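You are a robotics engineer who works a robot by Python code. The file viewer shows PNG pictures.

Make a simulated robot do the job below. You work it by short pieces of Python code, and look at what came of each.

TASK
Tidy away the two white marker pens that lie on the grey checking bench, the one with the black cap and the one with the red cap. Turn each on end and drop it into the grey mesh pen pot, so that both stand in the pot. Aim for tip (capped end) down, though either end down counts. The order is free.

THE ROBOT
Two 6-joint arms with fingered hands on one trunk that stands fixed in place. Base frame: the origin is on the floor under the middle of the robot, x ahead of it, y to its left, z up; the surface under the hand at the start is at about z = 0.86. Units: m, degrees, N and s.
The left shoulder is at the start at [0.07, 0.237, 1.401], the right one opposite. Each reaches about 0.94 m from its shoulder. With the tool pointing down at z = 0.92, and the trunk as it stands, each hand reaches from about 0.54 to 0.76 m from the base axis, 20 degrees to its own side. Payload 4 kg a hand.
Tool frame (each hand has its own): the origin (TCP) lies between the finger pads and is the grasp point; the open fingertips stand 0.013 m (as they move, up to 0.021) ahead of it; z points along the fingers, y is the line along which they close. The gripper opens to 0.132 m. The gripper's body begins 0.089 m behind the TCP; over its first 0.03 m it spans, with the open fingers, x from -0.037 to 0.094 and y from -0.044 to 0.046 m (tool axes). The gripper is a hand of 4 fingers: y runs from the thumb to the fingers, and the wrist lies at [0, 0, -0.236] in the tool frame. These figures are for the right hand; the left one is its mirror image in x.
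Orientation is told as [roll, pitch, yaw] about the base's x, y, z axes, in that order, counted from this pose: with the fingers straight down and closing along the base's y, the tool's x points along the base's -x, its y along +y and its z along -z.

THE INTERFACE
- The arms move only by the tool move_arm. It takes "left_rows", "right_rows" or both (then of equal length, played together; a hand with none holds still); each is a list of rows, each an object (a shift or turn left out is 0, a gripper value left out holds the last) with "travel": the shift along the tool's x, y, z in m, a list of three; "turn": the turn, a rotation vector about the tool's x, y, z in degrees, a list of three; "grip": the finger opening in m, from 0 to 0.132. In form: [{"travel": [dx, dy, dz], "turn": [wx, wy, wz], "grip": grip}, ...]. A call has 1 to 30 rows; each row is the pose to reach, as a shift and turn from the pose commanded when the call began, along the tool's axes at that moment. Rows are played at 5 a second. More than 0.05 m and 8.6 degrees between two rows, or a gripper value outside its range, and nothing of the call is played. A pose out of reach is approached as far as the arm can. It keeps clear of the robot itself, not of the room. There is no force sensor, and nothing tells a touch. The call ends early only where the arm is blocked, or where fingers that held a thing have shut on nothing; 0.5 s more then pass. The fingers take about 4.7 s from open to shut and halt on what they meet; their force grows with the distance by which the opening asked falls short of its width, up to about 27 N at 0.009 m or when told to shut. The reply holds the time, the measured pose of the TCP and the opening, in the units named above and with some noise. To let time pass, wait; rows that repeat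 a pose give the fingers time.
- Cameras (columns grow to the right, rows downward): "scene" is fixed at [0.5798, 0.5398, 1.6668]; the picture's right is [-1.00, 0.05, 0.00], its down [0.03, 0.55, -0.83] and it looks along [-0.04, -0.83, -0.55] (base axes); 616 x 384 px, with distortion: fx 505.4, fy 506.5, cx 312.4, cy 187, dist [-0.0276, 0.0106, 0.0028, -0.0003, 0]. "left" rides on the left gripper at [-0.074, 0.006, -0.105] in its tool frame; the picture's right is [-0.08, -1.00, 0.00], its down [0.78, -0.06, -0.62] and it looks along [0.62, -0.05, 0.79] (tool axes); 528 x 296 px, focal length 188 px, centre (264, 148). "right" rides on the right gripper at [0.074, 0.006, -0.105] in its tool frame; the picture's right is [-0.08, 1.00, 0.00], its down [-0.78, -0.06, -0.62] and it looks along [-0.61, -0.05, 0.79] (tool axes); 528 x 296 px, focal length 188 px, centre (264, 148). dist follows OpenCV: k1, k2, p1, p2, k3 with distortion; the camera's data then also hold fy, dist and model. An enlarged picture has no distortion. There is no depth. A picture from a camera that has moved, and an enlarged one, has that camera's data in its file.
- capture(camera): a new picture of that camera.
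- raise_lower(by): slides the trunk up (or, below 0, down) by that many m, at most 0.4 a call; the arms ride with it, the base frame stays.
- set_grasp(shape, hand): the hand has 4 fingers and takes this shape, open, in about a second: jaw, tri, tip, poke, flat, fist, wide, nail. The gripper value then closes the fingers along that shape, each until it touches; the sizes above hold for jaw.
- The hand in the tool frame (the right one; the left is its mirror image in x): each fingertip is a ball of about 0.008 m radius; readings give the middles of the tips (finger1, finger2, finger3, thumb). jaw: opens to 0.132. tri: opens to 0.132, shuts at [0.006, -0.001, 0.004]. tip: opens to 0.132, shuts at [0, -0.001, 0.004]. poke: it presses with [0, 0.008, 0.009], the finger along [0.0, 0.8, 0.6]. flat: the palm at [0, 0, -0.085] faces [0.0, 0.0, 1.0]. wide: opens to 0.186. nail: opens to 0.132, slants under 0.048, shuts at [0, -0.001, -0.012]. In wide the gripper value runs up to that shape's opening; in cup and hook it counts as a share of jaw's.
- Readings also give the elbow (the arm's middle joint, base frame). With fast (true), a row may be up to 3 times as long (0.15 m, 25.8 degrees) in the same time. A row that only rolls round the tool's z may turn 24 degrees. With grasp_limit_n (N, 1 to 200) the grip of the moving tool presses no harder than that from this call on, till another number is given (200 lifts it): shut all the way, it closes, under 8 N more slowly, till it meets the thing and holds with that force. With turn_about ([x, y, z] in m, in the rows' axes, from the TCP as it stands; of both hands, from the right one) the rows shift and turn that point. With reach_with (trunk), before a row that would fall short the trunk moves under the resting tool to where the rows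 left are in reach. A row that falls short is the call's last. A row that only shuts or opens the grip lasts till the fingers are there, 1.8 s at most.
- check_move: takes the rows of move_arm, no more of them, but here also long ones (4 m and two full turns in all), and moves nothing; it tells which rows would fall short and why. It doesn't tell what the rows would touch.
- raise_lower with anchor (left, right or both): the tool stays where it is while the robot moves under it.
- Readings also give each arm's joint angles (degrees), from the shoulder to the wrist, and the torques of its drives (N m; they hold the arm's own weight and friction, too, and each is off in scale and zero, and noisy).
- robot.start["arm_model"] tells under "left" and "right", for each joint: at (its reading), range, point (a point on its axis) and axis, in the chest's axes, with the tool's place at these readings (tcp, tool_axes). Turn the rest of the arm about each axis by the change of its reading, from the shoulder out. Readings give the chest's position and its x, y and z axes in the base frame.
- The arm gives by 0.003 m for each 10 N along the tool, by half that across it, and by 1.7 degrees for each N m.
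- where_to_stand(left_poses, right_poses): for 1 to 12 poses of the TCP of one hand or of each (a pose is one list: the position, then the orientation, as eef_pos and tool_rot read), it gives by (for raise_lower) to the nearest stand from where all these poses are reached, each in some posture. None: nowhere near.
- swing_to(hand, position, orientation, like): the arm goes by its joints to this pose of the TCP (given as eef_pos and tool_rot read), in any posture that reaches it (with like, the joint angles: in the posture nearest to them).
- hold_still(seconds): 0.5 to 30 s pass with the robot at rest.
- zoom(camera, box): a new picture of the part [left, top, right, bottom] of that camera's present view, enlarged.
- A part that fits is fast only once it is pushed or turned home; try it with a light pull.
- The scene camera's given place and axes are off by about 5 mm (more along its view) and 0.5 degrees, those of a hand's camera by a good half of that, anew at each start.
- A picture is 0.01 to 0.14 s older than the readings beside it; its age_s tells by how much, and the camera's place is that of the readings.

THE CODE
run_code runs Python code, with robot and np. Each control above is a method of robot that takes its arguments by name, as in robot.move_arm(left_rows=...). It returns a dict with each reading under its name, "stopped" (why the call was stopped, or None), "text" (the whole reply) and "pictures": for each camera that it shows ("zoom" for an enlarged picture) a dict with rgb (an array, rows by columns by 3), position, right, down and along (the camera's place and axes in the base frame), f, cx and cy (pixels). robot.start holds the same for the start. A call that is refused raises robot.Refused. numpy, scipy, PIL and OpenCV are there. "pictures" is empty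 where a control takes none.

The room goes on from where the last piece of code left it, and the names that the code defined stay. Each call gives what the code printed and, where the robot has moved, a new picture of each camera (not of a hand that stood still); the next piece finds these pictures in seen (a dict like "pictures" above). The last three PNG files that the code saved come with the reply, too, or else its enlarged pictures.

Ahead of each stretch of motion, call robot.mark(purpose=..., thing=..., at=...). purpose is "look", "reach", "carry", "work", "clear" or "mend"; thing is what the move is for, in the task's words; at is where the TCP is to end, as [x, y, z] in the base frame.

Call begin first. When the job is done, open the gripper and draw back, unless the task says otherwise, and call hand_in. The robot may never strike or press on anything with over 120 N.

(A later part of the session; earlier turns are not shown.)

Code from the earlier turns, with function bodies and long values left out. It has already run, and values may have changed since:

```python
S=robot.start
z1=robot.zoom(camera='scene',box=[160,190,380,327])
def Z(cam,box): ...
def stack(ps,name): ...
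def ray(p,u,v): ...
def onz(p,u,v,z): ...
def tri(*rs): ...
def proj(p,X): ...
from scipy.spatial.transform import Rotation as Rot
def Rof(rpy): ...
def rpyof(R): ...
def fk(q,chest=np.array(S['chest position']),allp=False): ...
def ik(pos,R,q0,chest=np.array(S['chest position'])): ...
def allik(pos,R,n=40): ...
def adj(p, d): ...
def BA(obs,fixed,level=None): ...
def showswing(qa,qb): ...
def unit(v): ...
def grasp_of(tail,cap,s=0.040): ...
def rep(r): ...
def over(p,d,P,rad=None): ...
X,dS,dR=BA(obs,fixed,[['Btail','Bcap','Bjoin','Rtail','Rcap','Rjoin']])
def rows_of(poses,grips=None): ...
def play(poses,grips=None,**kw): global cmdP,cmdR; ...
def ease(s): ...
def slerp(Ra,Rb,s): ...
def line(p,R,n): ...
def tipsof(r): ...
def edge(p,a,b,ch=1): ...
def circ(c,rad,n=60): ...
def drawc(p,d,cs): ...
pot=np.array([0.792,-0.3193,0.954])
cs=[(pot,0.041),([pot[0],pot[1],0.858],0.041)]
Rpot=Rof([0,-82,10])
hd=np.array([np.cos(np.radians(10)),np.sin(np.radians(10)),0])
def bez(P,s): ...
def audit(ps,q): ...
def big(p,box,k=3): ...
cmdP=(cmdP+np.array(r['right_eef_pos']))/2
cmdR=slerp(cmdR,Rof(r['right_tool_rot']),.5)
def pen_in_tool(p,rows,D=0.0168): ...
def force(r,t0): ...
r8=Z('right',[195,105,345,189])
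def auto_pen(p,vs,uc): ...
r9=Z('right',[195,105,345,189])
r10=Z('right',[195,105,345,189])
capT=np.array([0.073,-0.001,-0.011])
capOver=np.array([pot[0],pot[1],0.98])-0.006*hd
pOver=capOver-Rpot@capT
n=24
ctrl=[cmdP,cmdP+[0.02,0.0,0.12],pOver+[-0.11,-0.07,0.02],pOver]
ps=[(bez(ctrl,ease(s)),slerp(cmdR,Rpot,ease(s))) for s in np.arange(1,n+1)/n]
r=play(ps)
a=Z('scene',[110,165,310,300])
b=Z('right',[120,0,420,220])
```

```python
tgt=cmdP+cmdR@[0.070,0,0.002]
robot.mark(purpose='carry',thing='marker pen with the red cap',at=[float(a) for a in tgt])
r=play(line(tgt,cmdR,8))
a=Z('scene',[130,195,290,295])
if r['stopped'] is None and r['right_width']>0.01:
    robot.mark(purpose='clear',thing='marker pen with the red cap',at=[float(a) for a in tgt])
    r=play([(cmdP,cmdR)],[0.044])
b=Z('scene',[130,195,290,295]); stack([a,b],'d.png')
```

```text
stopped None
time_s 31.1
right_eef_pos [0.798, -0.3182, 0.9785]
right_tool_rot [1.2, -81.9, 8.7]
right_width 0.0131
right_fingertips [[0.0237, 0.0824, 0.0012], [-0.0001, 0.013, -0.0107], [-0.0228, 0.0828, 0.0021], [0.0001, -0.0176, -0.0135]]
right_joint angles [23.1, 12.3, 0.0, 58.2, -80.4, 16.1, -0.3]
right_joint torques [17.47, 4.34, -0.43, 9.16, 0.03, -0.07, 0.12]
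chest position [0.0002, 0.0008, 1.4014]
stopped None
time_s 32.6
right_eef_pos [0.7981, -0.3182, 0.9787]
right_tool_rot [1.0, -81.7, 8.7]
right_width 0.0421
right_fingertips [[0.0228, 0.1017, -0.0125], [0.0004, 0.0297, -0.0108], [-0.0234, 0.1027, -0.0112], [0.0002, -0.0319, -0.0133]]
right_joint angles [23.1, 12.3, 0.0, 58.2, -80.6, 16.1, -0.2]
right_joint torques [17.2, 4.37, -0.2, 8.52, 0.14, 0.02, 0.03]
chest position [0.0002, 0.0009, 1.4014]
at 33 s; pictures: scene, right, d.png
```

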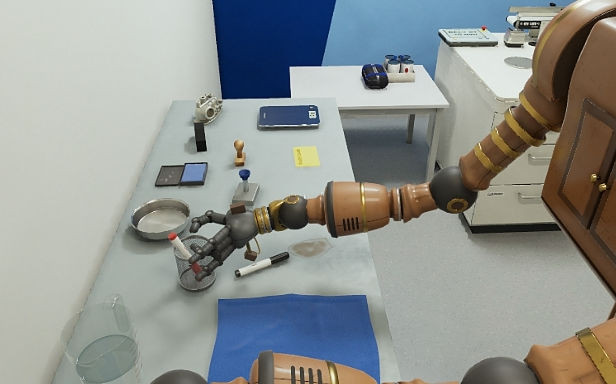

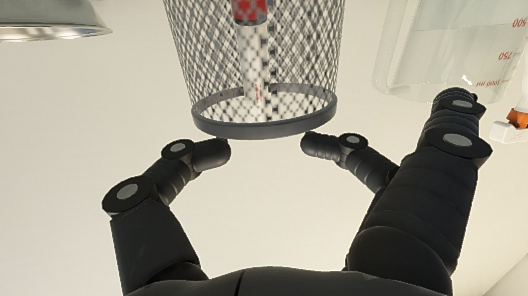

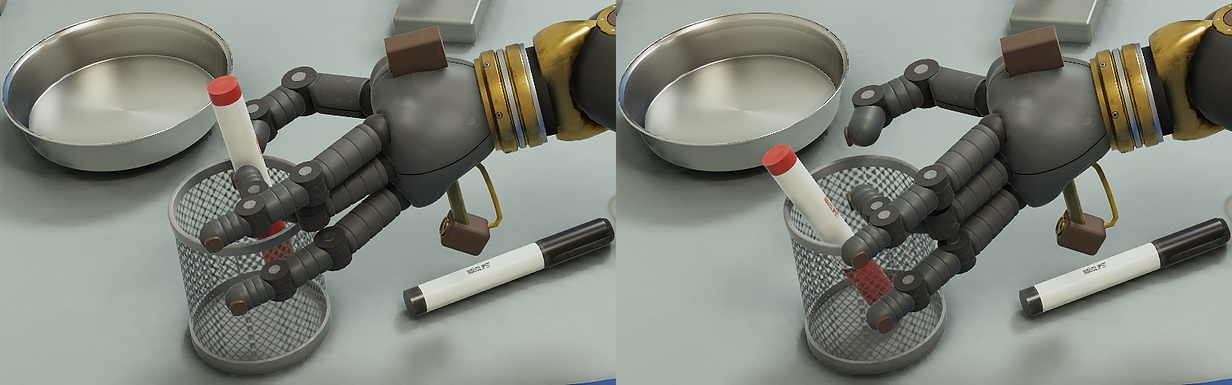

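```python
gB,yB=grasp_of(X['Btail'],X['Bcap'],0.056); print(gB,yB)
qn=np.array(r['right_joint angles'])
for z in (0.9,0.855): print(ik(np.array([gB[0],gB[1],z]),Rof([0,0,yB]),[44,10,0,57,8,-101,-123]))
ft=np.array(r['right_fingertips'])
handpts=np.vstack([ft,[[0.023,0.07,-0.045],[0.023,0.04,-0.08],[0,0.055,-0.045],[0,-0.06,-0.045],[0.085,0.006,-0.1],[0.085,0.02,-0.1],[0.085,-0.01,-0.1],[0.03,0,-0.09]]])
def clear(p,R):
    P=p+handpts@R.T; dr=np.maximum(np.linalg.norm(P[:,:2]-pot[:2],axis=1)-0.04,0); dz=np.maximum(P[:,2]-0.955,0)
    return np.hypot(dr,dz).min()-0.011,P[:,2].min()-0.011-0.859
for pm,rpy in (([0.765,-0.335,1.03],[0,-70,-9]),([0.765,-0.33,1.04],[0,-74,-10])):
    Rm=Rof(rpy)@Rot.from_euler('z',-8,degrees=True).as_matrix()
    qm,e=ik(np.array(pm),Rm,[22,10,0,75,0,-25,-85]); print(qm,e)
    for s in np.linspace(0,1,9):
        p,R=fk(qn*(1-s)+qm*s); print(round(s,2),p,R[:,2],R[:,0],np.round(clear(p,R),3))
```

```text
[ 0.6553 -0.35    0.867 ] 26.662461192570174
(array([  38.7695,   11.2118,    0.    ,   54.0865,    8.7395,  -93.3705, -123.2271]), np.float64(4.439453641467161e-12))
(array([  39.9726,   10.4891,    0.    ,   44.541 ,    8.055 ,  -85.0526, -124.1512]), np.float64(1.5914448291072816e-12))
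[ 17.1043   8.6926   0.      84.4476  -5.8099 -32.6283 -83.0879] 1.8557010734147176e-13
0.0 [ 0.7985 -0.3171  0.9797] [ 0.9753  0.1676 -0.144 ] [-0.1423 -0.0226 -0.9896] [0.015 0.04 ]
0.12 [ 0.8029 -0.3315  1.008 ] [ 0.9945  0.0746 -0.073 ] [-0.0701 -0.0397 -0.9967] [0.03 0.06]
0.25 [ 0.803  -0.3462  1.0288] [ 0.9992 -0.0193 -0.0347] [-0.0357 -0.0563 -0.9978] [0.039 0.076]
0.38 [ 0.8001 -0.3589  1.0418] [ 0.9941 -0.1046 -0.03  ] [-0.0372 -0.068  -0.997 ] [0.043 0.089]
0.5 [ 0.7952 -0.3678  1.0477] [ 0.9834 -0.1726 -0.0565] [-0.0699 -0.0726 -0.9949] [0.05  0.097]
0.62 [ 0.789  -0.3709  1.0476] [ 0.9704 -0.2155 -0.1089] [-0.1268 -0.0707 -0.9894] [0.051 0.102]
0.75 [ 0.7819 -0.3669  1.0432] [ 0.957  -0.2275 -0.18  ] [-0.1999 -0.0671 -0.9775] [0.047 0.106]
0.88 [ 0.774  -0.355   1.0366] [ 0.9434 -0.2049 -0.2609] [-0.2798 -0.0689 -0.9576] [0.046 0.109]
1.0 [ 0.765 -0.335  1.03 ] [ 0.9281 -0.147  -0.342 ] [-0.3563 -0.0845 -0.9305] [0.057 0.112]
[ 16.2331   7.4115   0.      84.9154 -11.6652 -28.7292 -78.676 ] 3.5765188414418875e-12
0.0 [ 0.7985 -0.3171  0.9797] [ 0.9753  0.1676 -0.144 ] [-0.1423 -0.0226 -0.9896] [0.015 0.04 ]
0.12 [ 0.8021 -0.3275  1.0067] [ 0.9936  0.0847 -0.0747] [-0.0715 -0.0402 -0.9966] [0.032 0.059]
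0.25 [ 0.802  -0.3385  1.0273] [ 0.9994  0.0002 -0.0334] [-0.0334 -0.0576 -0.9978] [0.04  0.075]
0.38 [ 0.7992 -0.3484  1.0414] [ 0.9967 -0.0786 -0.0212] [-0.0268 -0.0712 -0.9971] [0.043 0.087]
0.5 [ 0.7943 -0.3554  1.0491] [ 0.9889 -0.1444 -0.0365] [-0.0483 -0.0789 -0.9957] [0.048 0.096]
0.62 [ 0.7882 -0.3582  1.0515] [ 0.9788 -0.1905 -0.0757] [-0.0925 -0.0808 -0.9924] [0.057 0.103]
0.75 [ 0.7812 -0.3553  1.0496] [ 0.9682 -0.2118 -0.1334] [-0.1531 -0.0796 -0.985 ] [0.056 0.107]
0.88 [ 0.7735 -0.3461  1.0452] [ 0.9577 -0.2045 -0.2025] [-0.2226 -0.0805 -0.9716] [0.057 0.11 ]
1.0 [ 0.765 -0.33   1.04 ] [ 0.9467 -0.1669 -0.2756] [-0.293  -0.0897 -0.9519] [0.065 0.114]
at 33 s; pictures: none, as the robot has not moved
```

```python
pz=adj(z1['pictures']['zoom'],dS)
for uv in ((163,306),(280,300),(365,291),(450,295)): print('cloth',onz(pz,*uv,0.861))
Rb=Rof([0,0,yB]); print(gB+ft@Rb.T)
pm=np.array([0.765,-0.335,1.03]); Rm=Rof([0,-70,-9])@Rot.from_euler('z',-8,degrees=True).as_matrix()
qm,e=ik(pm,Rm,[22,10,0,75,0,-25,-85])
end=np.array([gB[0],gB[1],0.895]); n=20
psB=[(bez([pm,[0.69,-0.345,1.025],end+[0,0,0.08],end],ease(s)),slerp(Rm,Rb,ease(min(1,s*1.15)))) for s in np.arange(1,n+1)/n]
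audit(psB,qm); print(np.round([clear(*x) for x in psB],3).T)
```

```text
cloth [ 0.7396 -0.2531  0.861 ]
cloth [ 0.6486 -0.2551  0.861 ]
cloth [ 0.5818 -0.2616  0.861 ]
cloth [ 0.5148 -0.254   0.861 ]
[[ 0.5893 -0.2693  0.8795]
 [ 0.6417 -0.3236  0.8778]
 [ 0.6302 -0.2477  0.8782]
 [ 0.6695 -0.3786  0.8803]]
[ 0.763 -0.335  1.03 ] d 0.063 22.4 cap [ 0.726 -0.341  0.966] cam z 0.979 [ 17.   9.   0.  85.  -5. -34. -84.] 0.0000
[ 0.759 -0.336  1.029] d 0.005 2.0 cap [ 0.72  -0.342  0.967] cam z 0.983 [ 17.   9.   0.  86.  -3. -36. -86.] 0.0000
[ 0.752 -0.337  1.029] d 0.007 3.2 cap [ 0.71  -0.344  0.968] cam z 0.989 [ 17.  10.   0.  88.   0. -41. -89.] 0.0000
[ 0.743 -0.338  1.027] d 0.009 4.1 cap [ 0.697 -0.347  0.97 ] cam z 0.997 [ 17.  11.   0.  90.   3. -46. -91.] 0.0000
[ 0.733 -0.339  1.024] d 0.011 4.9 cap [ 0.683 -0.35   0.971] cam z 1.005 [ 17.  13.   0.  91.   7. -53. -94.] 0.0000
[ 0.722 -0.341  1.021] d 0.012 5.6 cap [ 0.668 -0.353  0.972] cam z 1.014 [ 18.  14.   0.  92.   9. -59. -97.] 0.0000
[ 0.711 -0.342  1.015] d 0.012 6.0 cap [ 0.653 -0.357  0.973] cam z 1.023 [  19.   15.    0.   92.   12.  -66. -100.] 0.0000
[ 0.701 -0.344  1.009] d 0.013 6.3 cap [ 0.639 -0.361  0.972] cam z 1.031 [  21.   15.    0.   91.   14.  -73. -102.] 0.0000
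[ 0.691 -0.345  1.   ] d 0.013 6.4 cap [ 0.626 -0.365  0.971] cam z 1.037 [  23.   16.    0.   90.   15.  -79. -105.] 0.0000
[ 0.682 -0.346  0.991] d 0.013 6.4 cap [ 0.615 -0.369  0.968] cam z 1.042 [  25.   16.    0.   87.   16.  -84. -108.] 0.0000
[ 0.675 -0.347  0.98 ] d 0.013 6.2 cap [ 0.607 -0.372  0.964] cam z 1.044 [  27.   15.    0.   83.   15.  -89. -111.] 0.0000
[ 0.668 -0.348  0.968] d 0.013 5.8 cap [ 0.6   -0.375  0.959] cam z 1.043 [  30.   14.    0.   78.   15.  -92. -114.] 0.0000
[ 0.664 -0.349  0.955] d 0.013 5.2 cap [ 0.596 -0.378  0.953] cam z 1.041 [  32.   14.    0.   73.   13.  -95. -117.] 0.0000
[ 0.66  -0.349  0.942] d 0.013 4.5 cap [ 0.593 -0.38   0.945] cam z 1.036 [  34.   13.    0.   68.   12.  -96. -119.] 0.0000
[ 0.658 -0.35   0.93 ] d 0.012 3.6 cap [ 0.592 -0.382  0.937] cam z 1.029 [  36.   12.    0.   63.   11.  -96. -121.] 0.0000
[ 0.656 -0.35   0.919] d 0.011 2.5 cap [ 0.591 -0.383  0.928] cam z 1.022 [  38.   12.    0.   59.   10.  -96. -122.] 0.0000
[ 0.656 -0.35   0.909] d 0.010 1.2 cap [ 0.591 -0.384  0.92 ] cam z 1.014 [  39.   11.    0.   56.    9.  -95. -123.] 0.0000
[ 0.655 -0.35   0.902] d 0.008 0.1 cap [ 0.591 -0.384  0.913] cam z 1.007 [  39.   11.    0.   54.    9.  -94. -123.] 0.0000
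[ 0.655 -0.35   0.897] d 0.005 0.0 cap [ 0.591 -0.384  0.908] cam z 1.002 [  39.   11.    0.   53.    9.  -93. -123.] 0.0000
[ 0.655 -0.35   0.895] d 0.002 0.0 cap [ 0.591 -0.384  0.906] cam z 1.000 [  39.   11.    0.   53.    9.  -93. -123.] 0.0000
[[0.058 0.059 0.062 0.064 0.065 0.068 0.071 0.074 0.078 0.082 0.085 0.084 0.083 0.083 0.084 0.085 0.085 0.085 0.085 0.085]
 [0.114 0.117 0.123 0.128 0.126 0.124 0.121 0.118 0.113 0.108 0.102 0.094 0.086 0.078 0.069 0.06  0.05  0.042 0.038 0.036]]
at 33 s; pictures: none, as the robot has not moved
```

```python
Rb=Rof([0,0,yB])@Rot.from_euler('x',-1.5,degrees=True).as_matrix()
psB=[(bez([pm,[0.69,-0.345,1.025],end+[0,0,0.08],end],ease(s)),slerp(Rm,Rb,ease(min(1,s*1.15)))) for s in np.arange(1,n+1)/n]
robot.mark(purpose='clear',thing='grey mesh pen pot',at=[float(a) for a in pm])
r=robot.swing_to(hand='right',position=[float(a) for a in pm],orientation=[float(a) for a in rpyof(Rm)],like=[float(a) for a in qm]); rep(r)
cmdP,cmdR=pm.copy(),Rm.copy()
if r['stopped'] is None and np.abs(np.array(r['right_joint angles'])-qm).max()<6:
    robot.mark(purpose='reach',thing='marker pen with the black cap',at=[float(gB[0]),float(gB[1]),0.855])
    r=play(psB,[None]*6+[0.029]*(n-6))
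a=Z('scene',[165,205,325,305]); r11=Z('right',[150,20,400,220]); stack([drawc(a,dS,cs),r11],'d.png')
```

```text
stopped None
time_s 35.8
right_eef_pos [0.7648, -0.3344, 1.0288]
right_tool_rot [-21.1, -68.3, 13.4]
right_width 0.0424
right_fingertips [[0.0235, 0.0999, -0.0109], [0.0004, 0.0297, -0.0108], [-0.0224, 0.1006, -0.0097], [0.0002, -0.0319, -0.0133]]
right_joint angles [17.3, 8.5, 0.0, 84.4, -6.2, -32.9, -82.9]
right_joint torques [15.92, 2.56, 0.0, 8.63, -0.25, 0.76, 0.0]
chest position [0.0002, 0.0009, 1.4014]
stopped None
time_s 40.0
right_eef_pos [0.6551, -0.3506, 0.8947]
right_tool_rot [1.5, -0.1, 26.4]
right_width 0.0293
right_fingertips [[0.0233, 0.1012, -0.0123], [-0.0002, 0.0219, -0.0107], [-0.0231, 0.1025, -0.0119], [0.0008, -0.024, -0.0128]]
right_joint angles [39.7, 11.6, 0.0, 51.6, 10.2, -92.6, -123.5]
right_joint torques [21.18, 3.37, 0.35, 7.98, -0.14, -0.04, 0.0]
chest position [0.0004, 0.0009, 1.4014]
at 40 s; pictures: scene, right, d.png
```

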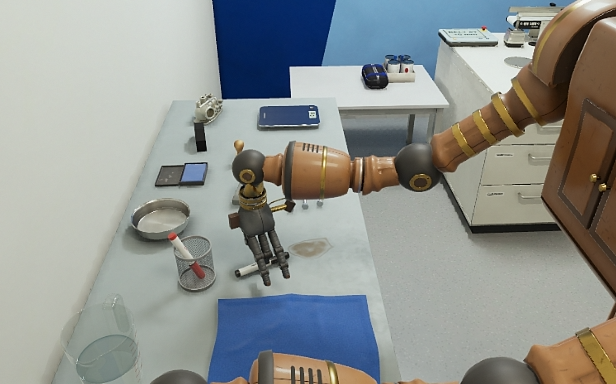

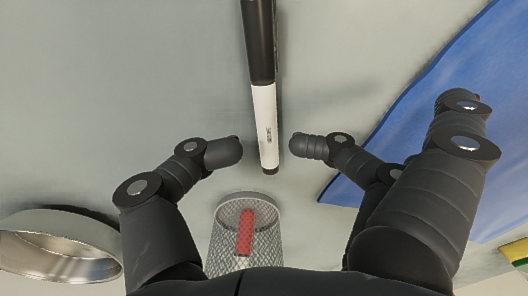

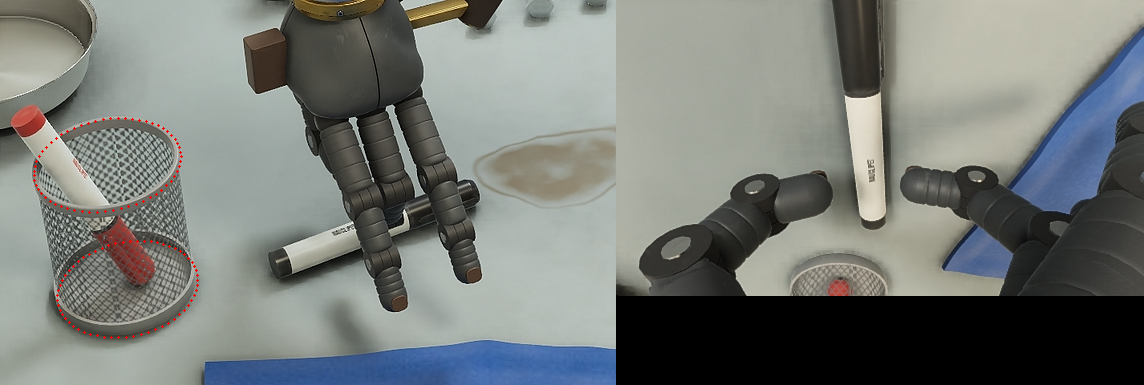

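```python
pen_in_tool(r11,[(104,231,267),(205,243,269)])
pj=onz(adj(r11,dR),248,96,.867); pt=onz(adj(r11,dR),257,226,.867)
print(pj,pt,cmdR.T@(pj-cmdP),cmdR.T@(pt-cmdP)); print(grasp_of(pt,pj,0.058))
```

```text
[229.4673 104.    ] [264.5126 102.    ] x 0.0239 y -0.0001 z 0.0272 cam [ 0.0744  0.0047 -0.1034]
[241.7186 205.    ] [269.0754 203.    ] x -0.0390 y -0.0000 z 0.0251 cam [ 0.0744  0.0047 -0.1034]
[ 0.6306 -0.3608  0.867 ] [ 0.71  -0.322  0.867] [0.027  0.0006 0.028 ] [-0.0613 -0.0003  0.028 ]
(array([ 0.6579, -0.3475,  0.867 ]), np.float64(26.05054455636658))
at 40 s; pictures: none, as the robot has not moved
```

```python
tgt=cmdP+cmdR@[-0.003,0.001,0.04]; tgt[2]=0.855
t0=np.array(r['right_joint torques'])
r=play(line(tgt,cmdR,7)); F=force(r,t0); print('force',F)
r12=Z('right',[195,105,345,189])
if F>2:
    p=cmdP+[0,0,-0.0007]
    r=play([(p,cmdR),(p,cmdR)],[0.0,0.0],grasp_limit_n=5); print('force',force(r,t0))
r13=Z('right',[195,105,345,189]);a=Z('scene',[205,235,325,310]); stack([a,r12,r13],'d.png')
```

```text
stopped None
time_s 41.9
right_eef_pos [0.6566, -0.3467, 0.8575]
right_tool_rot [1.5, -0.2, 26.8]
right_width 0.0296
right_fingertips [[0.0233, 0.1012, -0.0123], [-0.0002, 0.0219, -0.0107], [-0.023, 0.1026, -0.0133], [0.0008, -0.024, -0.0128]]
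right_joint angles [41.3, 10.6, 0.0, 42.5, 9.2, -85.1, -124.8]
right_joint torques [21.13, 3.26, 0.31, 6.52, -0.01, 0.13, -0.09]
chest position [-0.0003, 0.0011, 1.4014]
force 1.1302257075455346
at 42 s; pictures: scene, right, d.png
```

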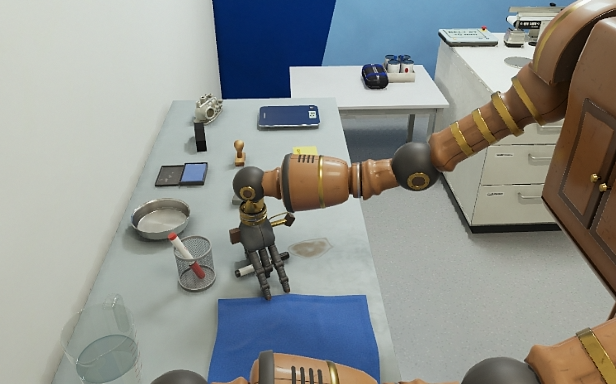

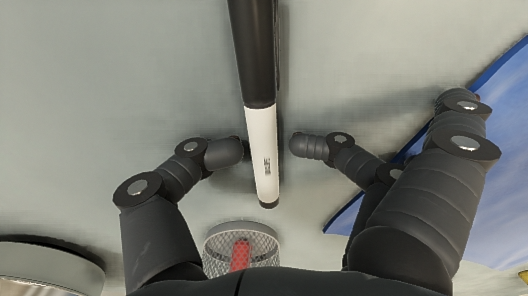

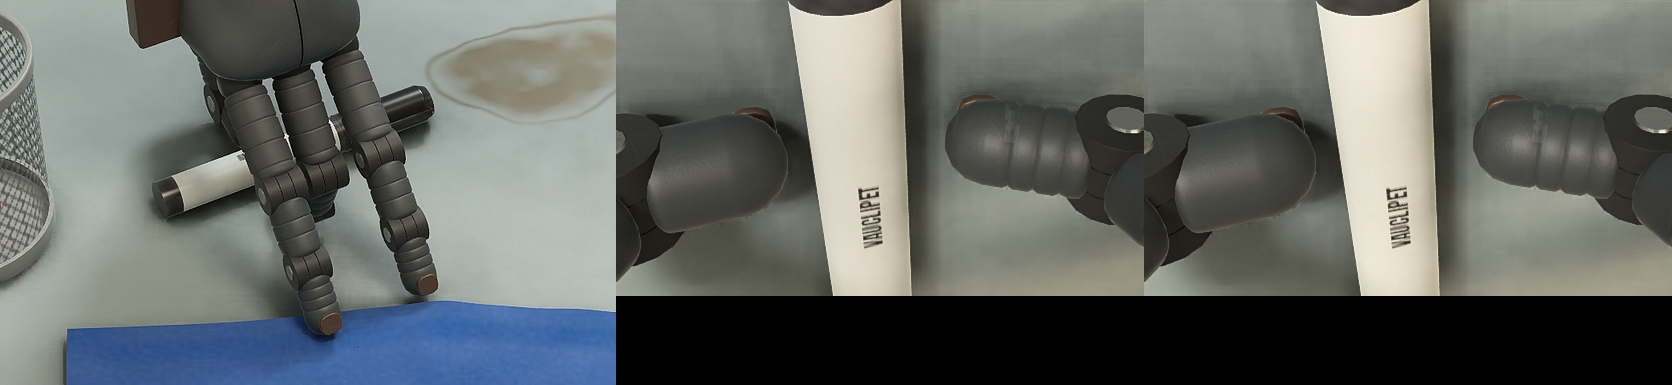

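```python
pen_in_tool(r13,[(35,177,286),(280,215,295)])
p=cmdP+[0,0,-0.0015]+cmdR[:,1]*-0.0005
r=play([(p,cmdR),(p,cmdR)],[0.0,0.0],grasp_limit_n=5); print('force',force(r,t0))
r14=Z('right',[195,105,345,189]);a=Z('scene',[205,235,325,310]); stack([a,r14],'d.png'); auto_pen(r14,(35,),(234,))
```

```text
[176.5226  35.    ] [285.5226  33.    ] x 0.0248 y -0.0017 z -0.0130 cam [ 0.0741  0.0042 -0.105 ]
[214.3719 280.    ] [294.5729 278.    ] x -0.0336 y -0.0016 z -0.0122 cam [ 0.0741  0.0042 -0.105 ]
stopped None
time_s 42.8
right_eef_pos [0.6581, -0.3465, 0.8568]
right_tool_rot [1.4, -0.3, 26.9]
right_width 0.0144
right_fingertips [[0.0233, 0.1012, -0.0123], [0.0004, 0.0132, -0.0104], [-0.023, 0.1026, -0.0133], [-0.0002, -0.0188, -0.0129]]
right_joint angles [41.6, 10.6, 0.0, 42.0, 9.1, -84.8, -124.9]
right_joint torques [18.54, 2.2, 0.38, 5.7, 0.21, -0.19, -0.05]
chest position [-0.0004, 0.0011, 1.4014]
force 5.195304914590217
[178.1256  35.    ] [286.6734  33.    ] x 0.0247 y -0.0010 z -0.0135 cam [ 0.0743  0.0046 -0.1058]
at 43 s; pictures: scene, right, d.png
```

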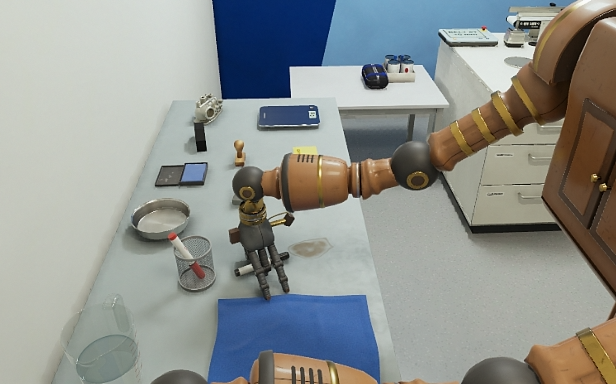

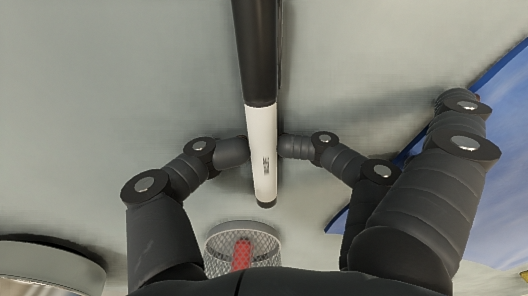

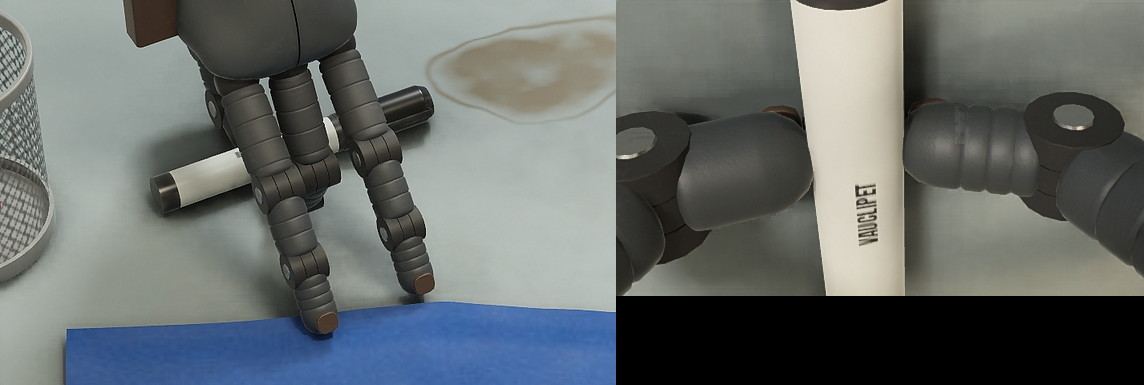

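```python
rP2=Z('right',[180,205,300,275])
robot.mark(purpose='carry',thing='marker pen with the black cap',at=[0.80,-0.335,0.985])
p0=cmdP.copy()
r=play([(p0+[0,0,dz],cmdR) for dz in (0.008,0.016,0.024,0.032)])
r15=Z('right',[195,105,345,189]);a=Z('scene',[205,225,325,300]); stack([a,r15],'d.png'); auto_pen(r15,(35,),(234,))
sP2=Z('scene',[140,225,252,295]); rP3=Z('right',[170,185,320,275]); stack([drawc(sP2,dS,cs),drawc(rP3,dR,cs)],'e.png')
```

```text
stopped None
time_s 44.1
right_eef_pos [0.6575, -0.3469, 0.8852]
right_tool_rot [1.5, -0.2, 26.8]
right_width 0.011
right_fingertips [[0.0235, 0.0855, 0.0002], [0.0004, 0.0125, -0.0097], [-0.0233, 0.0835, 0.0011], [-0.0002, -0.0188, -0.0129]]
right_joint angles [40.1, 11.1, 0.0, 49.5, 9.8, -90.9, -124.0]
right_joint torques [22.1, 3.37, -0.32, 7.81, -0.18, -0.08, 0.04]
chest position [0.0001, 0.0008, 1.4014]
[173.4774  35.    ] [280.6231  33.    ] x 0.0253 y -0.0012 z -0.0091 cam [ 0.0752  0.0051 -0.1028]
at 44 s; pictures: scene, right, d.png, e.png
```

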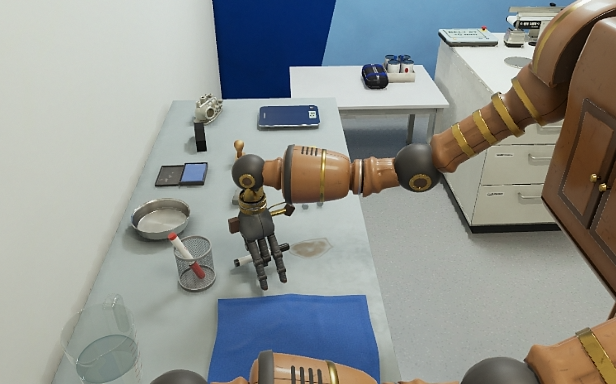

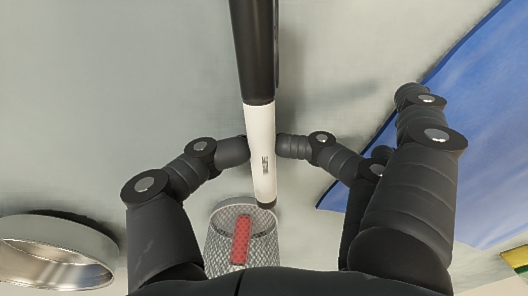

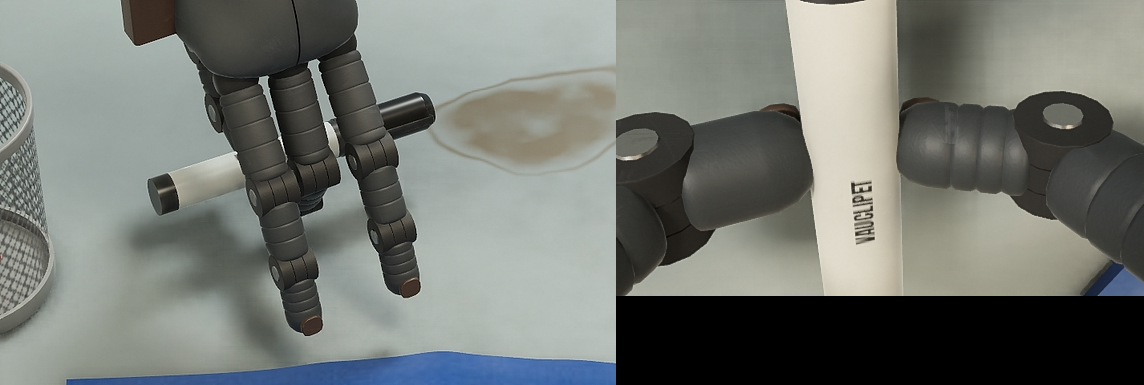

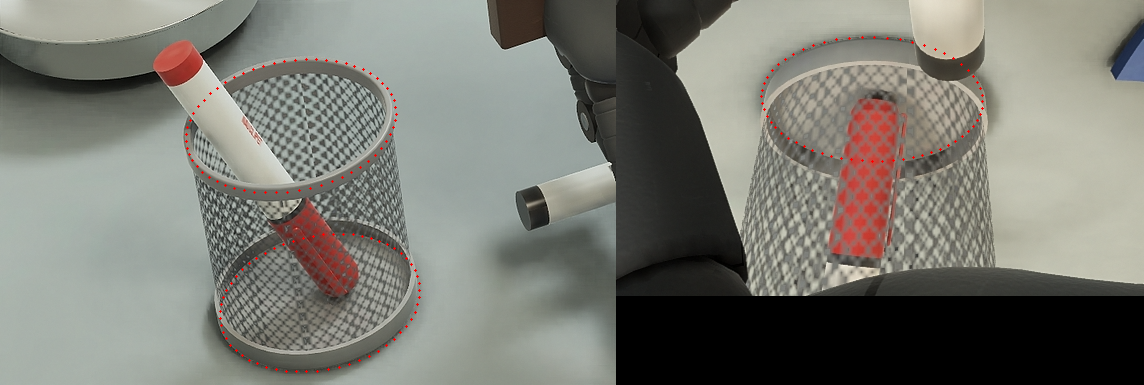

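```python
c0,e0=tri(ray(adj(sP2,dS),342,281),ray(adj(rP3,dR),262,105)); c1,e1=tri(ray(adj(sP2,dS),286,212),ray(adj(rP3,dR),238,252))
o,d=ray(adj(sP2,dS),173,55); ts=np.linspace(0.9,1.3,4001); P=o+np.outer(ts,d); L=np.abs(np.linalg.norm(P-c0,axis=1)-0.134); i=np.argmin(np.where(P[:,2]>0.94,L,1)); c2=P[i]
print(c0-pot*[1,1,0],e0,c1-pot*[1,1,0],e1,c2-pot*[1,1,0])
for h in (-10,0,10,20):
    for th in (-78,-84):
        print(h,th,[ik(np.array([.795,-.338,z]),Rof([0,th,h]),[25,12,0,65,20,-25,-100])[0].round(0) for z in (0.985,1.055)])
```

```text
[-0.0103 -0.002   0.8653] [0.0012, 0.0012] [ 0.008  -0.0009  0.906 ] [0.0006, 0.0006] [ 0.042  -0.0022  0.9887]
-10 -78 [array([ 21.,   7.,   0.,  66., -31., -12., -52.]), array([ 21.,   8.,   0.,  78., -14., -23., -68.])]
-10 -84 [array([ 21.,   6.,   0.,  62., -90.,  -7.,   7.]), array([ 20.,   7.,   0.,  76., -28., -14., -55.])]
0 -78 [array([  21.,   11.,    0.,   65.,   38.,  -10., -118.]), array([ 20.,  13.,   0.,  78.,  20., -21., -98.])]
0 -84 [array([  21.,   11.,    0.,   63.,   92.,   -5., -172.]), array([  20.,   12.,    0.,   75.,   28.,  -11., -107.])]
10 -78 [array([  23.,   15.,    0.,   61.,   80.,  -18., -159.]), array([  22.,   17.,    0.,   74.,   54.,  -24., -129.])]
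10 -84 [array([  22.,   15.,    0.,   62.,   94.,  -16., -172.]), array([  21.,   17.,    0.,   71.,   75.,  -18., -150.])]
20 -78 [array([  26.,   18.,    0.,   56.,   93.,  -30., -172.]), array([  25.,   21.,    0.,   68.,   78.,  -32., -151.])]
20 -84 [array([  24.,   18.,    0.,   59.,   96.,  -28., -172.]), array([  24.,   20.,    0.,   65.,   95.,  -29., -168.])]
at 44 s; pictures: none, as the robot has not moved
```

```python
pen_in_tool(r15,[(35,174,281),(280,206,287)])
capT=np.array([0.075,-0.001,-0.011])
Rp2=Rof([0,-78,-4])
capIn=np.array([pot[0]-0.009,pot[1]-0.0195,0.914]); pIn=capIn-Rp2@capT; pOver=pIn-Rp2[:,0]*0.068+[-0.003,0.002,0]
print(pIn,pOver)
ft=np.array(r['right_fingertips']); handpts[:4]=ft; handpts[4]=[0.023,0.06,-0.042]
n=22
ctrl=[cmdP,cmdP+[0.0,0.0,0.13],pOver+[-0.08,0.0,0.02],pOver]
ps=[(bez(ctrl,ease(s)),slerp(cmdR,Rp2,ease(s))) for s in np.arange(1,n+1)/n]
dn=[(pOver+(pIn-pOver)*ease(s),Rp2) for s in np.arange(1,9)/8]
audit(ps+dn,r['right_joint angles']); print(np.round([clear(*x)[0] for x in ps+dn],3))
redP=c0+np.outer(np.linspace(0,1,30),c2-c0)
def penclear(p,R):
    P=p+(capT+np.outer(np.linspace(0,-.134,30),[1,0,0]))@R.T
    rim=circ(pot,0.039)
    H=p+handpts@R.T
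    return np.linalg.norm(P[:,None]-rim,axis=2).min()-0.011,np.linalg.norm(P[:,None]-redP,axis=2).min()-0.018,np.linalg.norm(H[:,None]-redP,axis=2).min()-0.019
print(np.round([penclear(*x) for x in ps+dn],3).T)
print(robot.check_move(right_rows=rows_of(ps+dn))['text'])
```

```text
[173.4724  35.    ] [280.6231  33.    ] x 0.0253 y -0.0012 z -0.0091 cam [ 0.0752  0.0051 -0.1028]
[205.6231 280.    ] [286.6734 278.    ] x -0.0312 y -0.0020 z -0.0107 cam [ 0.0752  0.0051 -0.1028]
[ 0.8094 -0.3396  0.9851] [ 0.8205 -0.3386  1.0516]
[ 0.657 -0.347  0.888] d 0.002 0.5 cap [ 0.591 -0.382  0.898] cam z 0.992 [  40.   11.    0.   50.   10.  -91. -124.] 0.0000
[ 0.657 -0.347  0.894] d 0.007 1.4 cap [ 0.59  -0.381  0.903] cam z 0.997 [  38.   12.    0.   54.   11.  -92. -123.] 0.0000
[ 0.658 -0.347  0.905] d 0.010 2.3 cap [ 0.59  -0.38   0.911] cam z 1.003 [  36.   12.    0.   58.   12.  -92. -122.] 0.0000
[ 0.659 -0.347  0.918] d 0.013 3.0 cap [ 0.591 -0.379  0.92 ] cam z 1.011 [  34.   13.    0.   64.   14.  -93. -120.] 0.0000
[ 0.661 -0.347  0.933] d 0.015 3.7 cap [ 0.592 -0.378  0.931] cam z 1.020 [  32.   14.    0.   69.   16.  -93. -118.] 0.0000
[ 0.665 -0.346  0.949] d 0.017 4.3 cap [ 0.595 -0.376  0.942] cam z 1.028 [  30.   15.    0.   74.   18.  -92. -115.] 0.0000
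[ 0.67  -0.346  0.966] d 0.018 4.7 cap [ 0.601 -0.373  0.953] cam z 1.036 [  29.   16.    0.   79.   19.  -90. -113.] 0.0000
[ 0.678 -0.345  0.983] d 0.018 5.1 cap [ 0.609 -0.37   0.963] cam z 1.042 [  27.   17.    0.   83.   21.  -87. -110.] 0.0000
[ 0.686 -0.345  0.998] d 0.018 5.4 cap [ 0.619 -0.367  0.973] cam z 1.046 [  26.   18.    0.   86.   22.  -84. -108.] 0.0000
[ 0.697 -0.344  1.012] d 0.018 5.6 cap [ 0.631 -0.364  0.98 ] cam z 1.047 [  24.   18.    0.   88.   22.  -79. -105.] 0.0000
[ 0.709 -0.343  1.025] d 0.017 5.7 cap [ 0.646 -0.36   0.986] cam z 1.047 [  23.   18.    0.   90.   22.  -74. -103.] 0.0000
[ 0.722 -0.342  1.035] d 0.017 5.7 cap [ 0.662 -0.357  0.991] cam z 1.044 [  23.   18.    0.   90.   21.  -68. -101.] 0.0000
[ 0.736 -0.341  1.043] d 0.016 5.6 cap [ 0.68  -0.353  0.993] cam z 1.039 [ 22.  17.   0.  90.  20. -62. -99.] 0.0000
[ 0.75  -0.34   1.049] d 0.015 5.4 cap [ 0.698 -0.35   0.994] cam z 1.033 [ 22.  16.   0.  89.  19. -56. -98.] 0.0000
[ 0.764 -0.34   1.053] d 0.014 5.1 cap [ 0.716 -0.347  0.994] cam z 1.025 [ 22.  15.   0.  87.  17. -49. -96.] 0.0000
[ 0.777 -0.339  1.055] d 0.013 4.7 cap [ 0.734 -0.345  0.993] cam z 1.016 [ 22.  14.   0.  85.  15. -43. -95.] 0.0000
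[ 0.789 -0.339  1.056] d 0.012 4.3 cap [ 0.75  -0.342  0.99 ] cam z 1.008 [ 22.  13.   0.  82.  13. -36. -94.] 0.0000
[ 0.8   -0.339  1.055] d 0.011 3.7 cap [ 0.765 -0.341  0.988] cam z 1.000 [ 23.  12.   0.  79.  12. -31. -92.] 0.0000
[ 0.808 -0.339  1.054] d 0.009 3.0 cap [ 0.777 -0.339  0.985] cam z 0.992 [ 24.  11.   0.  76.  10. -26. -91.] 0.0000
[ 0.815 -0.339  1.053] d 0.007 2.3 cap [ 0.786 -0.339  0.983] cam z 0.987 [ 24.  10.   0.  73.   8. -22. -89.] 0.0000
[ 0.819 -0.339  1.052] d 0.004 1.4 cap [ 0.792 -0.338  0.981] cam z 0.983 [ 25.  10.   0.  72.   7. -19. -88.] 0.0000
[ 0.82  -0.339  1.052] d 0.001 0.5 cap [ 0.794 -0.338  0.981] cam z 0.981 [ 25.  10.   0.  71.   7. -18. -88.] 0.0000
[ 0.82  -0.339  1.049] d 0.003 0.0 cap [ 0.794 -0.338  0.978] cam z 0.979 [ 25.  10.   0.  71.   7. -18. -88.] 0.0000
[ 0.819 -0.339  1.041] d 0.008 0.0 cap [ 0.792 -0.338  0.97 ] cam z 0.971 [ 25.  10.   0.  70.   7. -17. -88.] 0.0000
[ 0.817 -0.339  1.031] d 0.011 0.0 cap [ 0.791 -0.338  0.959] cam z 0.960 [ 24.  10.   0.  68.   7. -15. -88.] 0.0000
[ 0.815 -0.339  1.018] d 0.012 0.0 cap [ 0.789 -0.338  0.947] cam z 0.948 [ 24.  10.   0.  67.   8. -13. -89.] 0.0000
[ 0.813 -0.339  1.006] d 0.012 0.0 cap [ 0.787 -0.338  0.935] cam z 0.936 [ 24.   9.   0.  65.   8. -11. -90.] 0.0000
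[ 0.811 -0.339  0.995] d 0.011 0.0 cap [ 0.785 -0.339  0.924] cam z 0.925 [ 24.   9.   0.  63.   9.  -9. -91.] 0.0000
[ 0.81  -0.34   0.988] d 0.008 0.0 cap [ 0.783 -0.339  0.917] cam z 0.918 [ 24.   9.   0.  62.  10.  -8. -92.] 0.0000
[ 0.809 -0.34   0.985] d 0.003 0.0 cap [ 0.783 -0.339  0.914] cam z 0.915 [ 24.   9.   0.  62.  11.  -8. -92.] 0.0000
[0.083 0.083 0.083 0.083 0.082 0.08  0.08  0.08  0.079 0.08  0.082 0.083 0.077 0.073 0.07  0.069 0.069 0.069 0.065 0.055 0.048 0.046 0.045 0.042 0.04  0.039
 0.027 0.017 0.01  0.008]
[[0.058 0.052 0.043 0.034 0.029 0.032 0.042 0.057 0.072 0.081 0.085 0.082 0.074 0.061 0.047 0.035 0.026 0.023 0.023 0.023 0.023 0.022 0.02  0.015 0.01  0.009
  0.009 0.008 0.008 0.008]
 [0.061 0.064 0.068 0.074 0.08  0.085 0.09  0.094 0.096 0.098 0.102 0.106 0.105 0.098 0.088 0.076 0.062 0.048 0.036 0.027 0.021 0.019 0.019 0.017 0.015 0.013
  0.01  0.009 0.007 0.007]
 [0.109 0.112 0.115 0.12  0.125 0.129 0.132 0.133 0.132 0.128 0.121 0.113 0.104 0.095 0.086 0.077 0.069 0.062 0.057 0.053 0.05  0.049 0.047 0.04  0.032 0.023
  0.017 0.014 0.012 0.011]]
every row is in reach
right fingertips at the last pose, as now bent (base frame): [[0.811, -0.254, 0.963], [0.8, -0.327, 0.987], [0.821, -0.256, 1.007], [0.795, -0.357, 0.988]]
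at 44 s; pictures: scene
```

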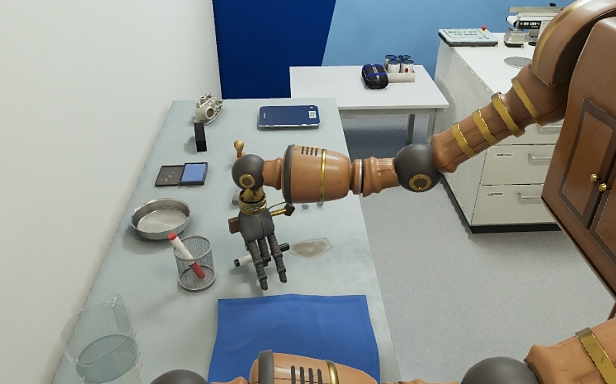

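```python
robot.mark(purpose='carry',thing='marker pen with the black cap',at=[float(a) for a in pIn])
r=play(ps)
a=Z('scene',[120,175,312,295]); b=Z('right',[195,105,345,189]); stack([over(a,dS,[cmdP+cmdR@capT,cmdP+cmdR@(capT-[.134,0,0])]),b],'d.png')
```

```text
stopped None
time_s 49.0
right_eef_pos [0.8211, -0.3394, 1.0514]
right_tool_rot [-0.1, -78.1, -3.8]
right_width 0.011
right_fingertips [[0.0231, 0.0817, 0.0008], [0.0004, 0.0125, -0.0097], [-0.0229, 0.0818, 0.002], [-0.0002, -0.0188, -0.0129]]
right_joint angles [25.0, 10.0, 0.0, 70.9, 7.2, -18.0, -88.1]
right_joint torques [18.36, 3.5, -0.58, 9.31, -0.36, 0.88, 0.04]
chest position [0.0003, 0.0008, 1.4014]
[230.702  185.1082]
[161.4263  23.4586]
at 49 s; pictures: scene, right, d.png
```

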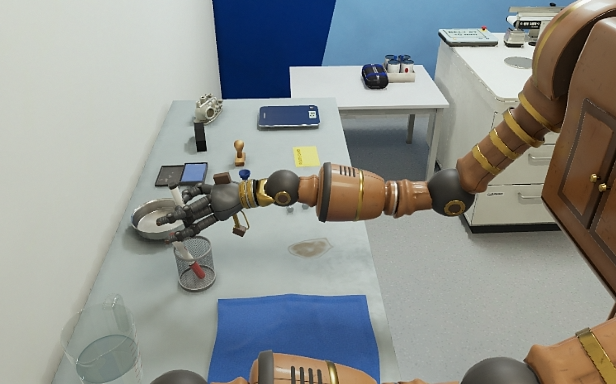

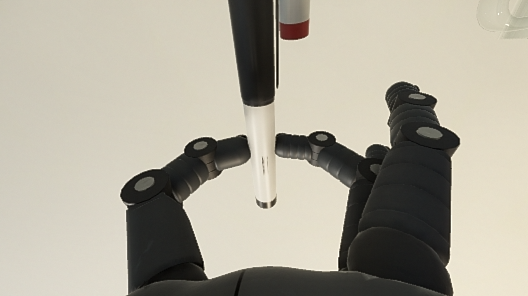

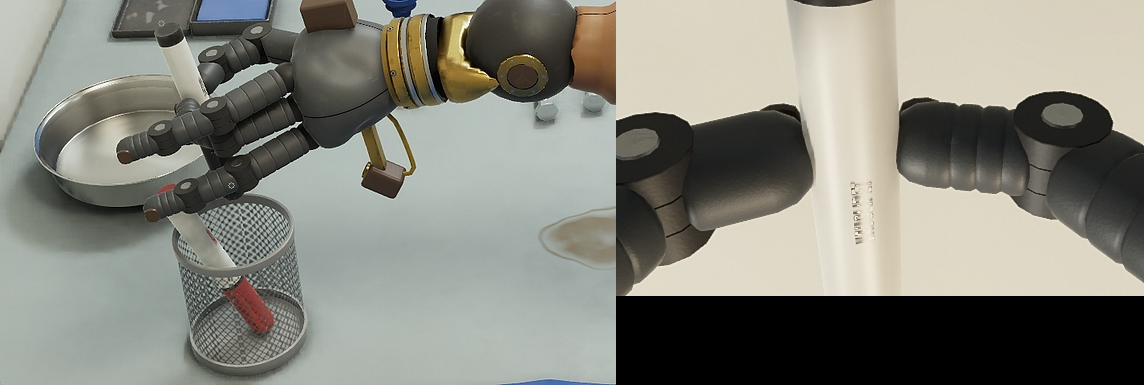

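```python
r=play(dn)
a=Z('scene',[130,195,290,295]); b=Z('right',[140,0,400,210]); stack([a,drawc(b,dR,cs[:1])],'d.png')
```

```text
stopped None
time_s 51.0
right_eef_pos [0.8082, -0.3397, 0.9851]
right_tool_rot [-0.2, -78.2, -3.6]
right_width 0.011
right_fingertips [[0.0231, 0.0817, 0.0008], [0.0004, 0.0125, -0.0097], [-0.0229, 0.0818, 0.002], [-0.0002, -0.0188, -0.0129]]
right_joint angles [23.7, 9.2, 0.0, 61.7, 12.1, -7.6, -93.8]
right_joint torques [17.27, 2.96, 0.71, 7.62, -0.11, 0.92, 0.09]
chest position [0.0003, 0.0008, 1.4014]
at 51 s; pictures: scene, right, d.png
```

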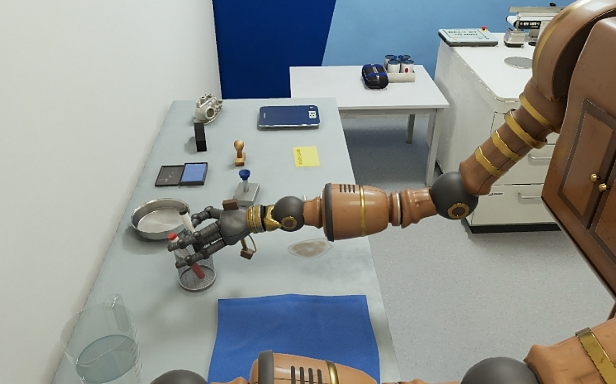

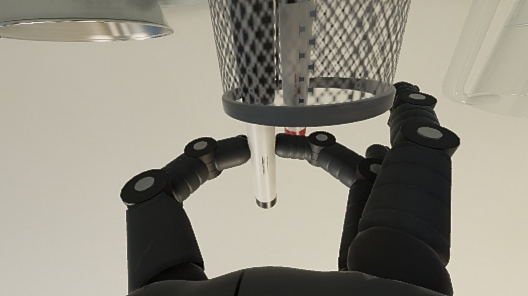

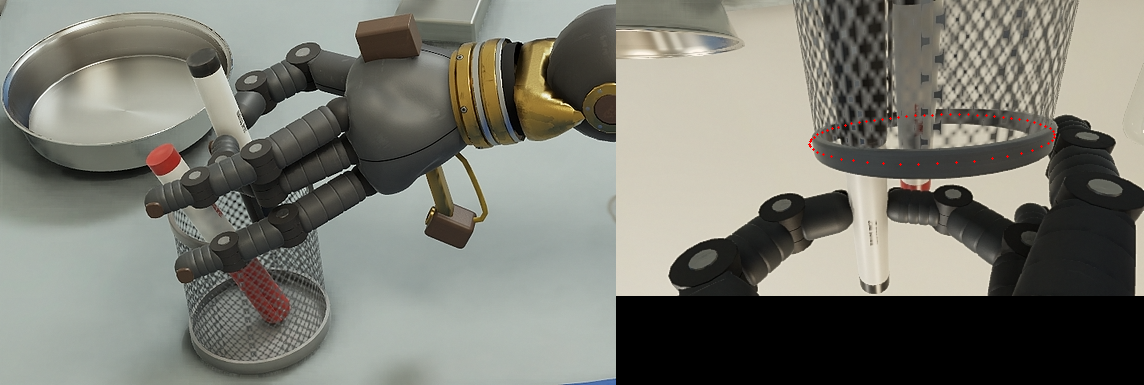

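```python
robot.mark(purpose='clear',thing='marker pen with the black cap',at=[float(a) for a in pIn])
r=play([(cmdP,cmdR)],[0.044])
a=Z('scene',[130,195,290,295]); b=Z('right',[140,0,400,210]); stack([a,b],'d.png')
```

```text
stopped None
time_s 52.5
right_eef_pos [0.8082, -0.3397, 0.9854]
right_tool_rot [-0.3, -78.1, -3.7]
right_width 0.0426
right_fingertips [[0.0226, 0.1017, -0.0123], [0.0008, 0.0302, -0.0114], [-0.0228, 0.1036, -0.0117], [0.0005, -0.0311, -0.0129]]
right_joint angles [23.7, 9.2, 0.0, 61.8, 12.1, -7.7, -93.8]
right_joint torques [18.16, 3.08, 0.45, 8.57, -0.19, 0.97, 0.0]
chest position [0.0002, 0.0009, 1.4014]
at 53 s; pictures: scene, right, d.png
```

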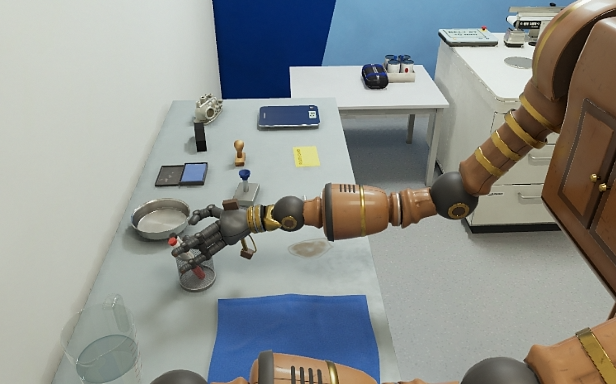

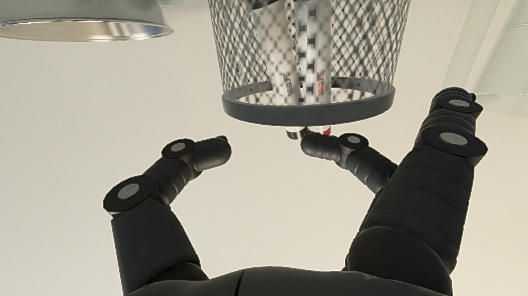

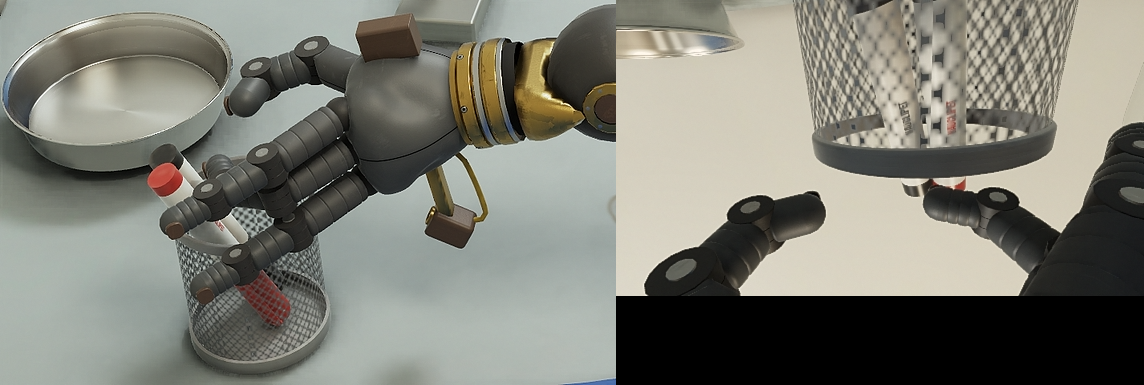

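```python
end=np.array([0.68,-0.345,1.10]); n=16
ps=[(bez([cmdP,cmdP+[-0.04,0,0.07],end],ease(s)),slerp(cmdR,Rof([0,-62,-4]),ease(s)**2)) for s in np.arange(1,n+1)/n]
robot.mark(purpose='clear',thing='grey mesh pen pot',at=[float(a) for a in end])
r=play(ps,[None]*5+[0.132]*(n-5))
a=Z('scene',[140,225,252,295]); b=robot.capture(camera='scene')['pictures']['scene']
stack([a,drawc(a,dS,cs)],'d.png'); stack([S['pictures']['scene'],b],'e.png')
```

```text
stopped None
time_s 56.2
right_eef_pos [0.6802, -0.3467, 1.1002]
right_tool_rot [0.0, -62.1, -3.8]
right_width 0.1315
right_fingertips [[0.0236, 0.1024, -0.012], [0.0004, 0.0746, 0.0052], [-0.0229, 0.1019, -0.0117], [0.0005, -0.0757, 0.0036]]
right_joint angles [9.8, 20.3, 0.0, 109.6, 10.6, -57.0, -77.9]
right_joint torques [12.62, 5.23, -0.1, 7.52, -0.44, 0.92, 0.03]
chest position [0.0003, 0.0009, 1.4014]
at 56 s; pictures: scene, right, d.png, e.png
```

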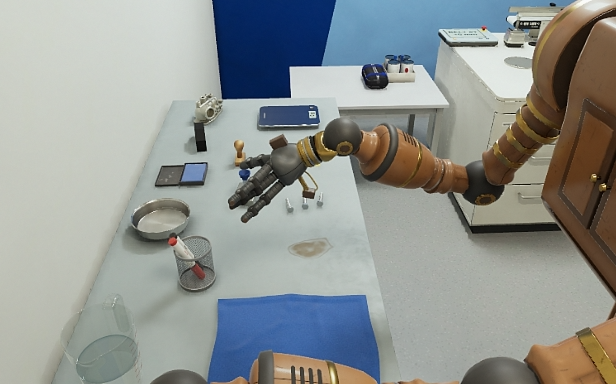

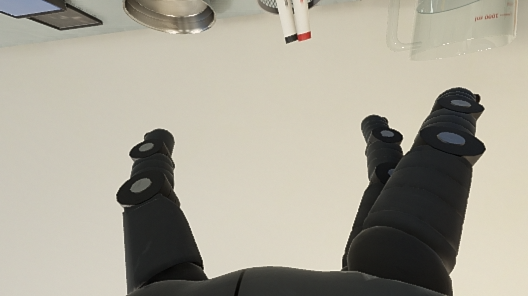

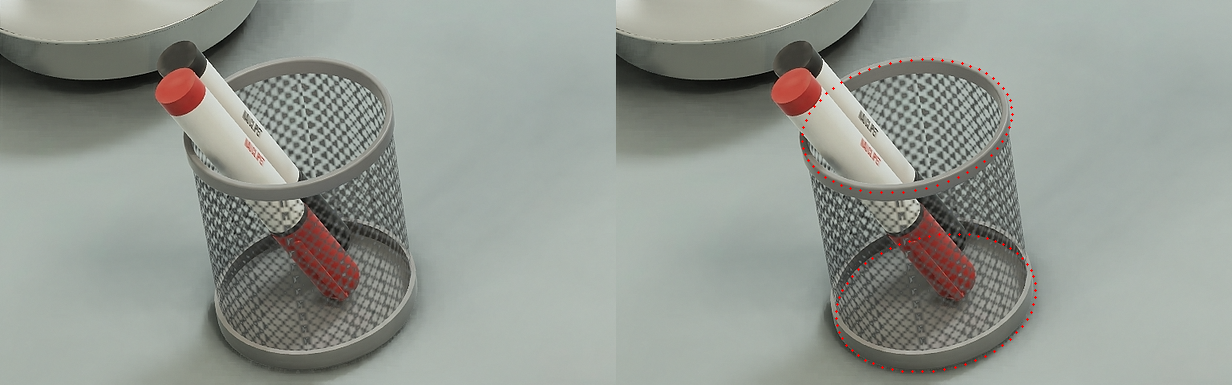

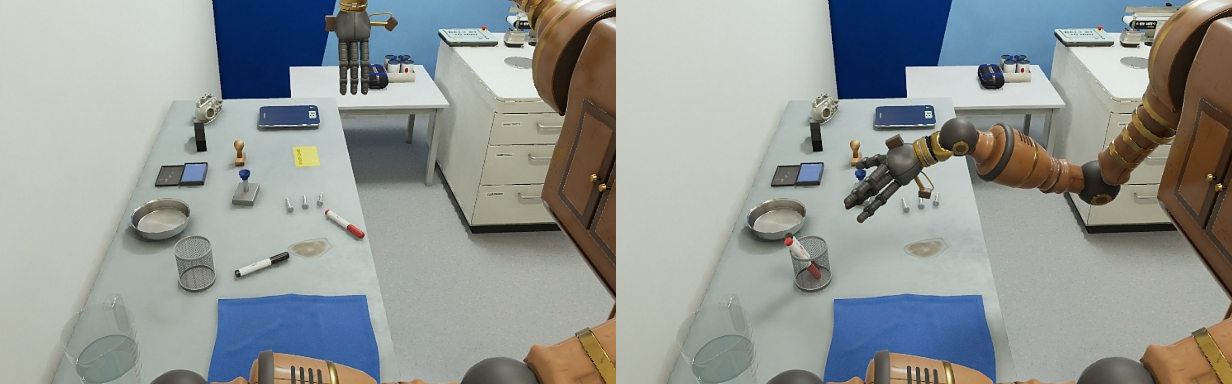

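Request:
hand_in()

```text
Handed in.
```

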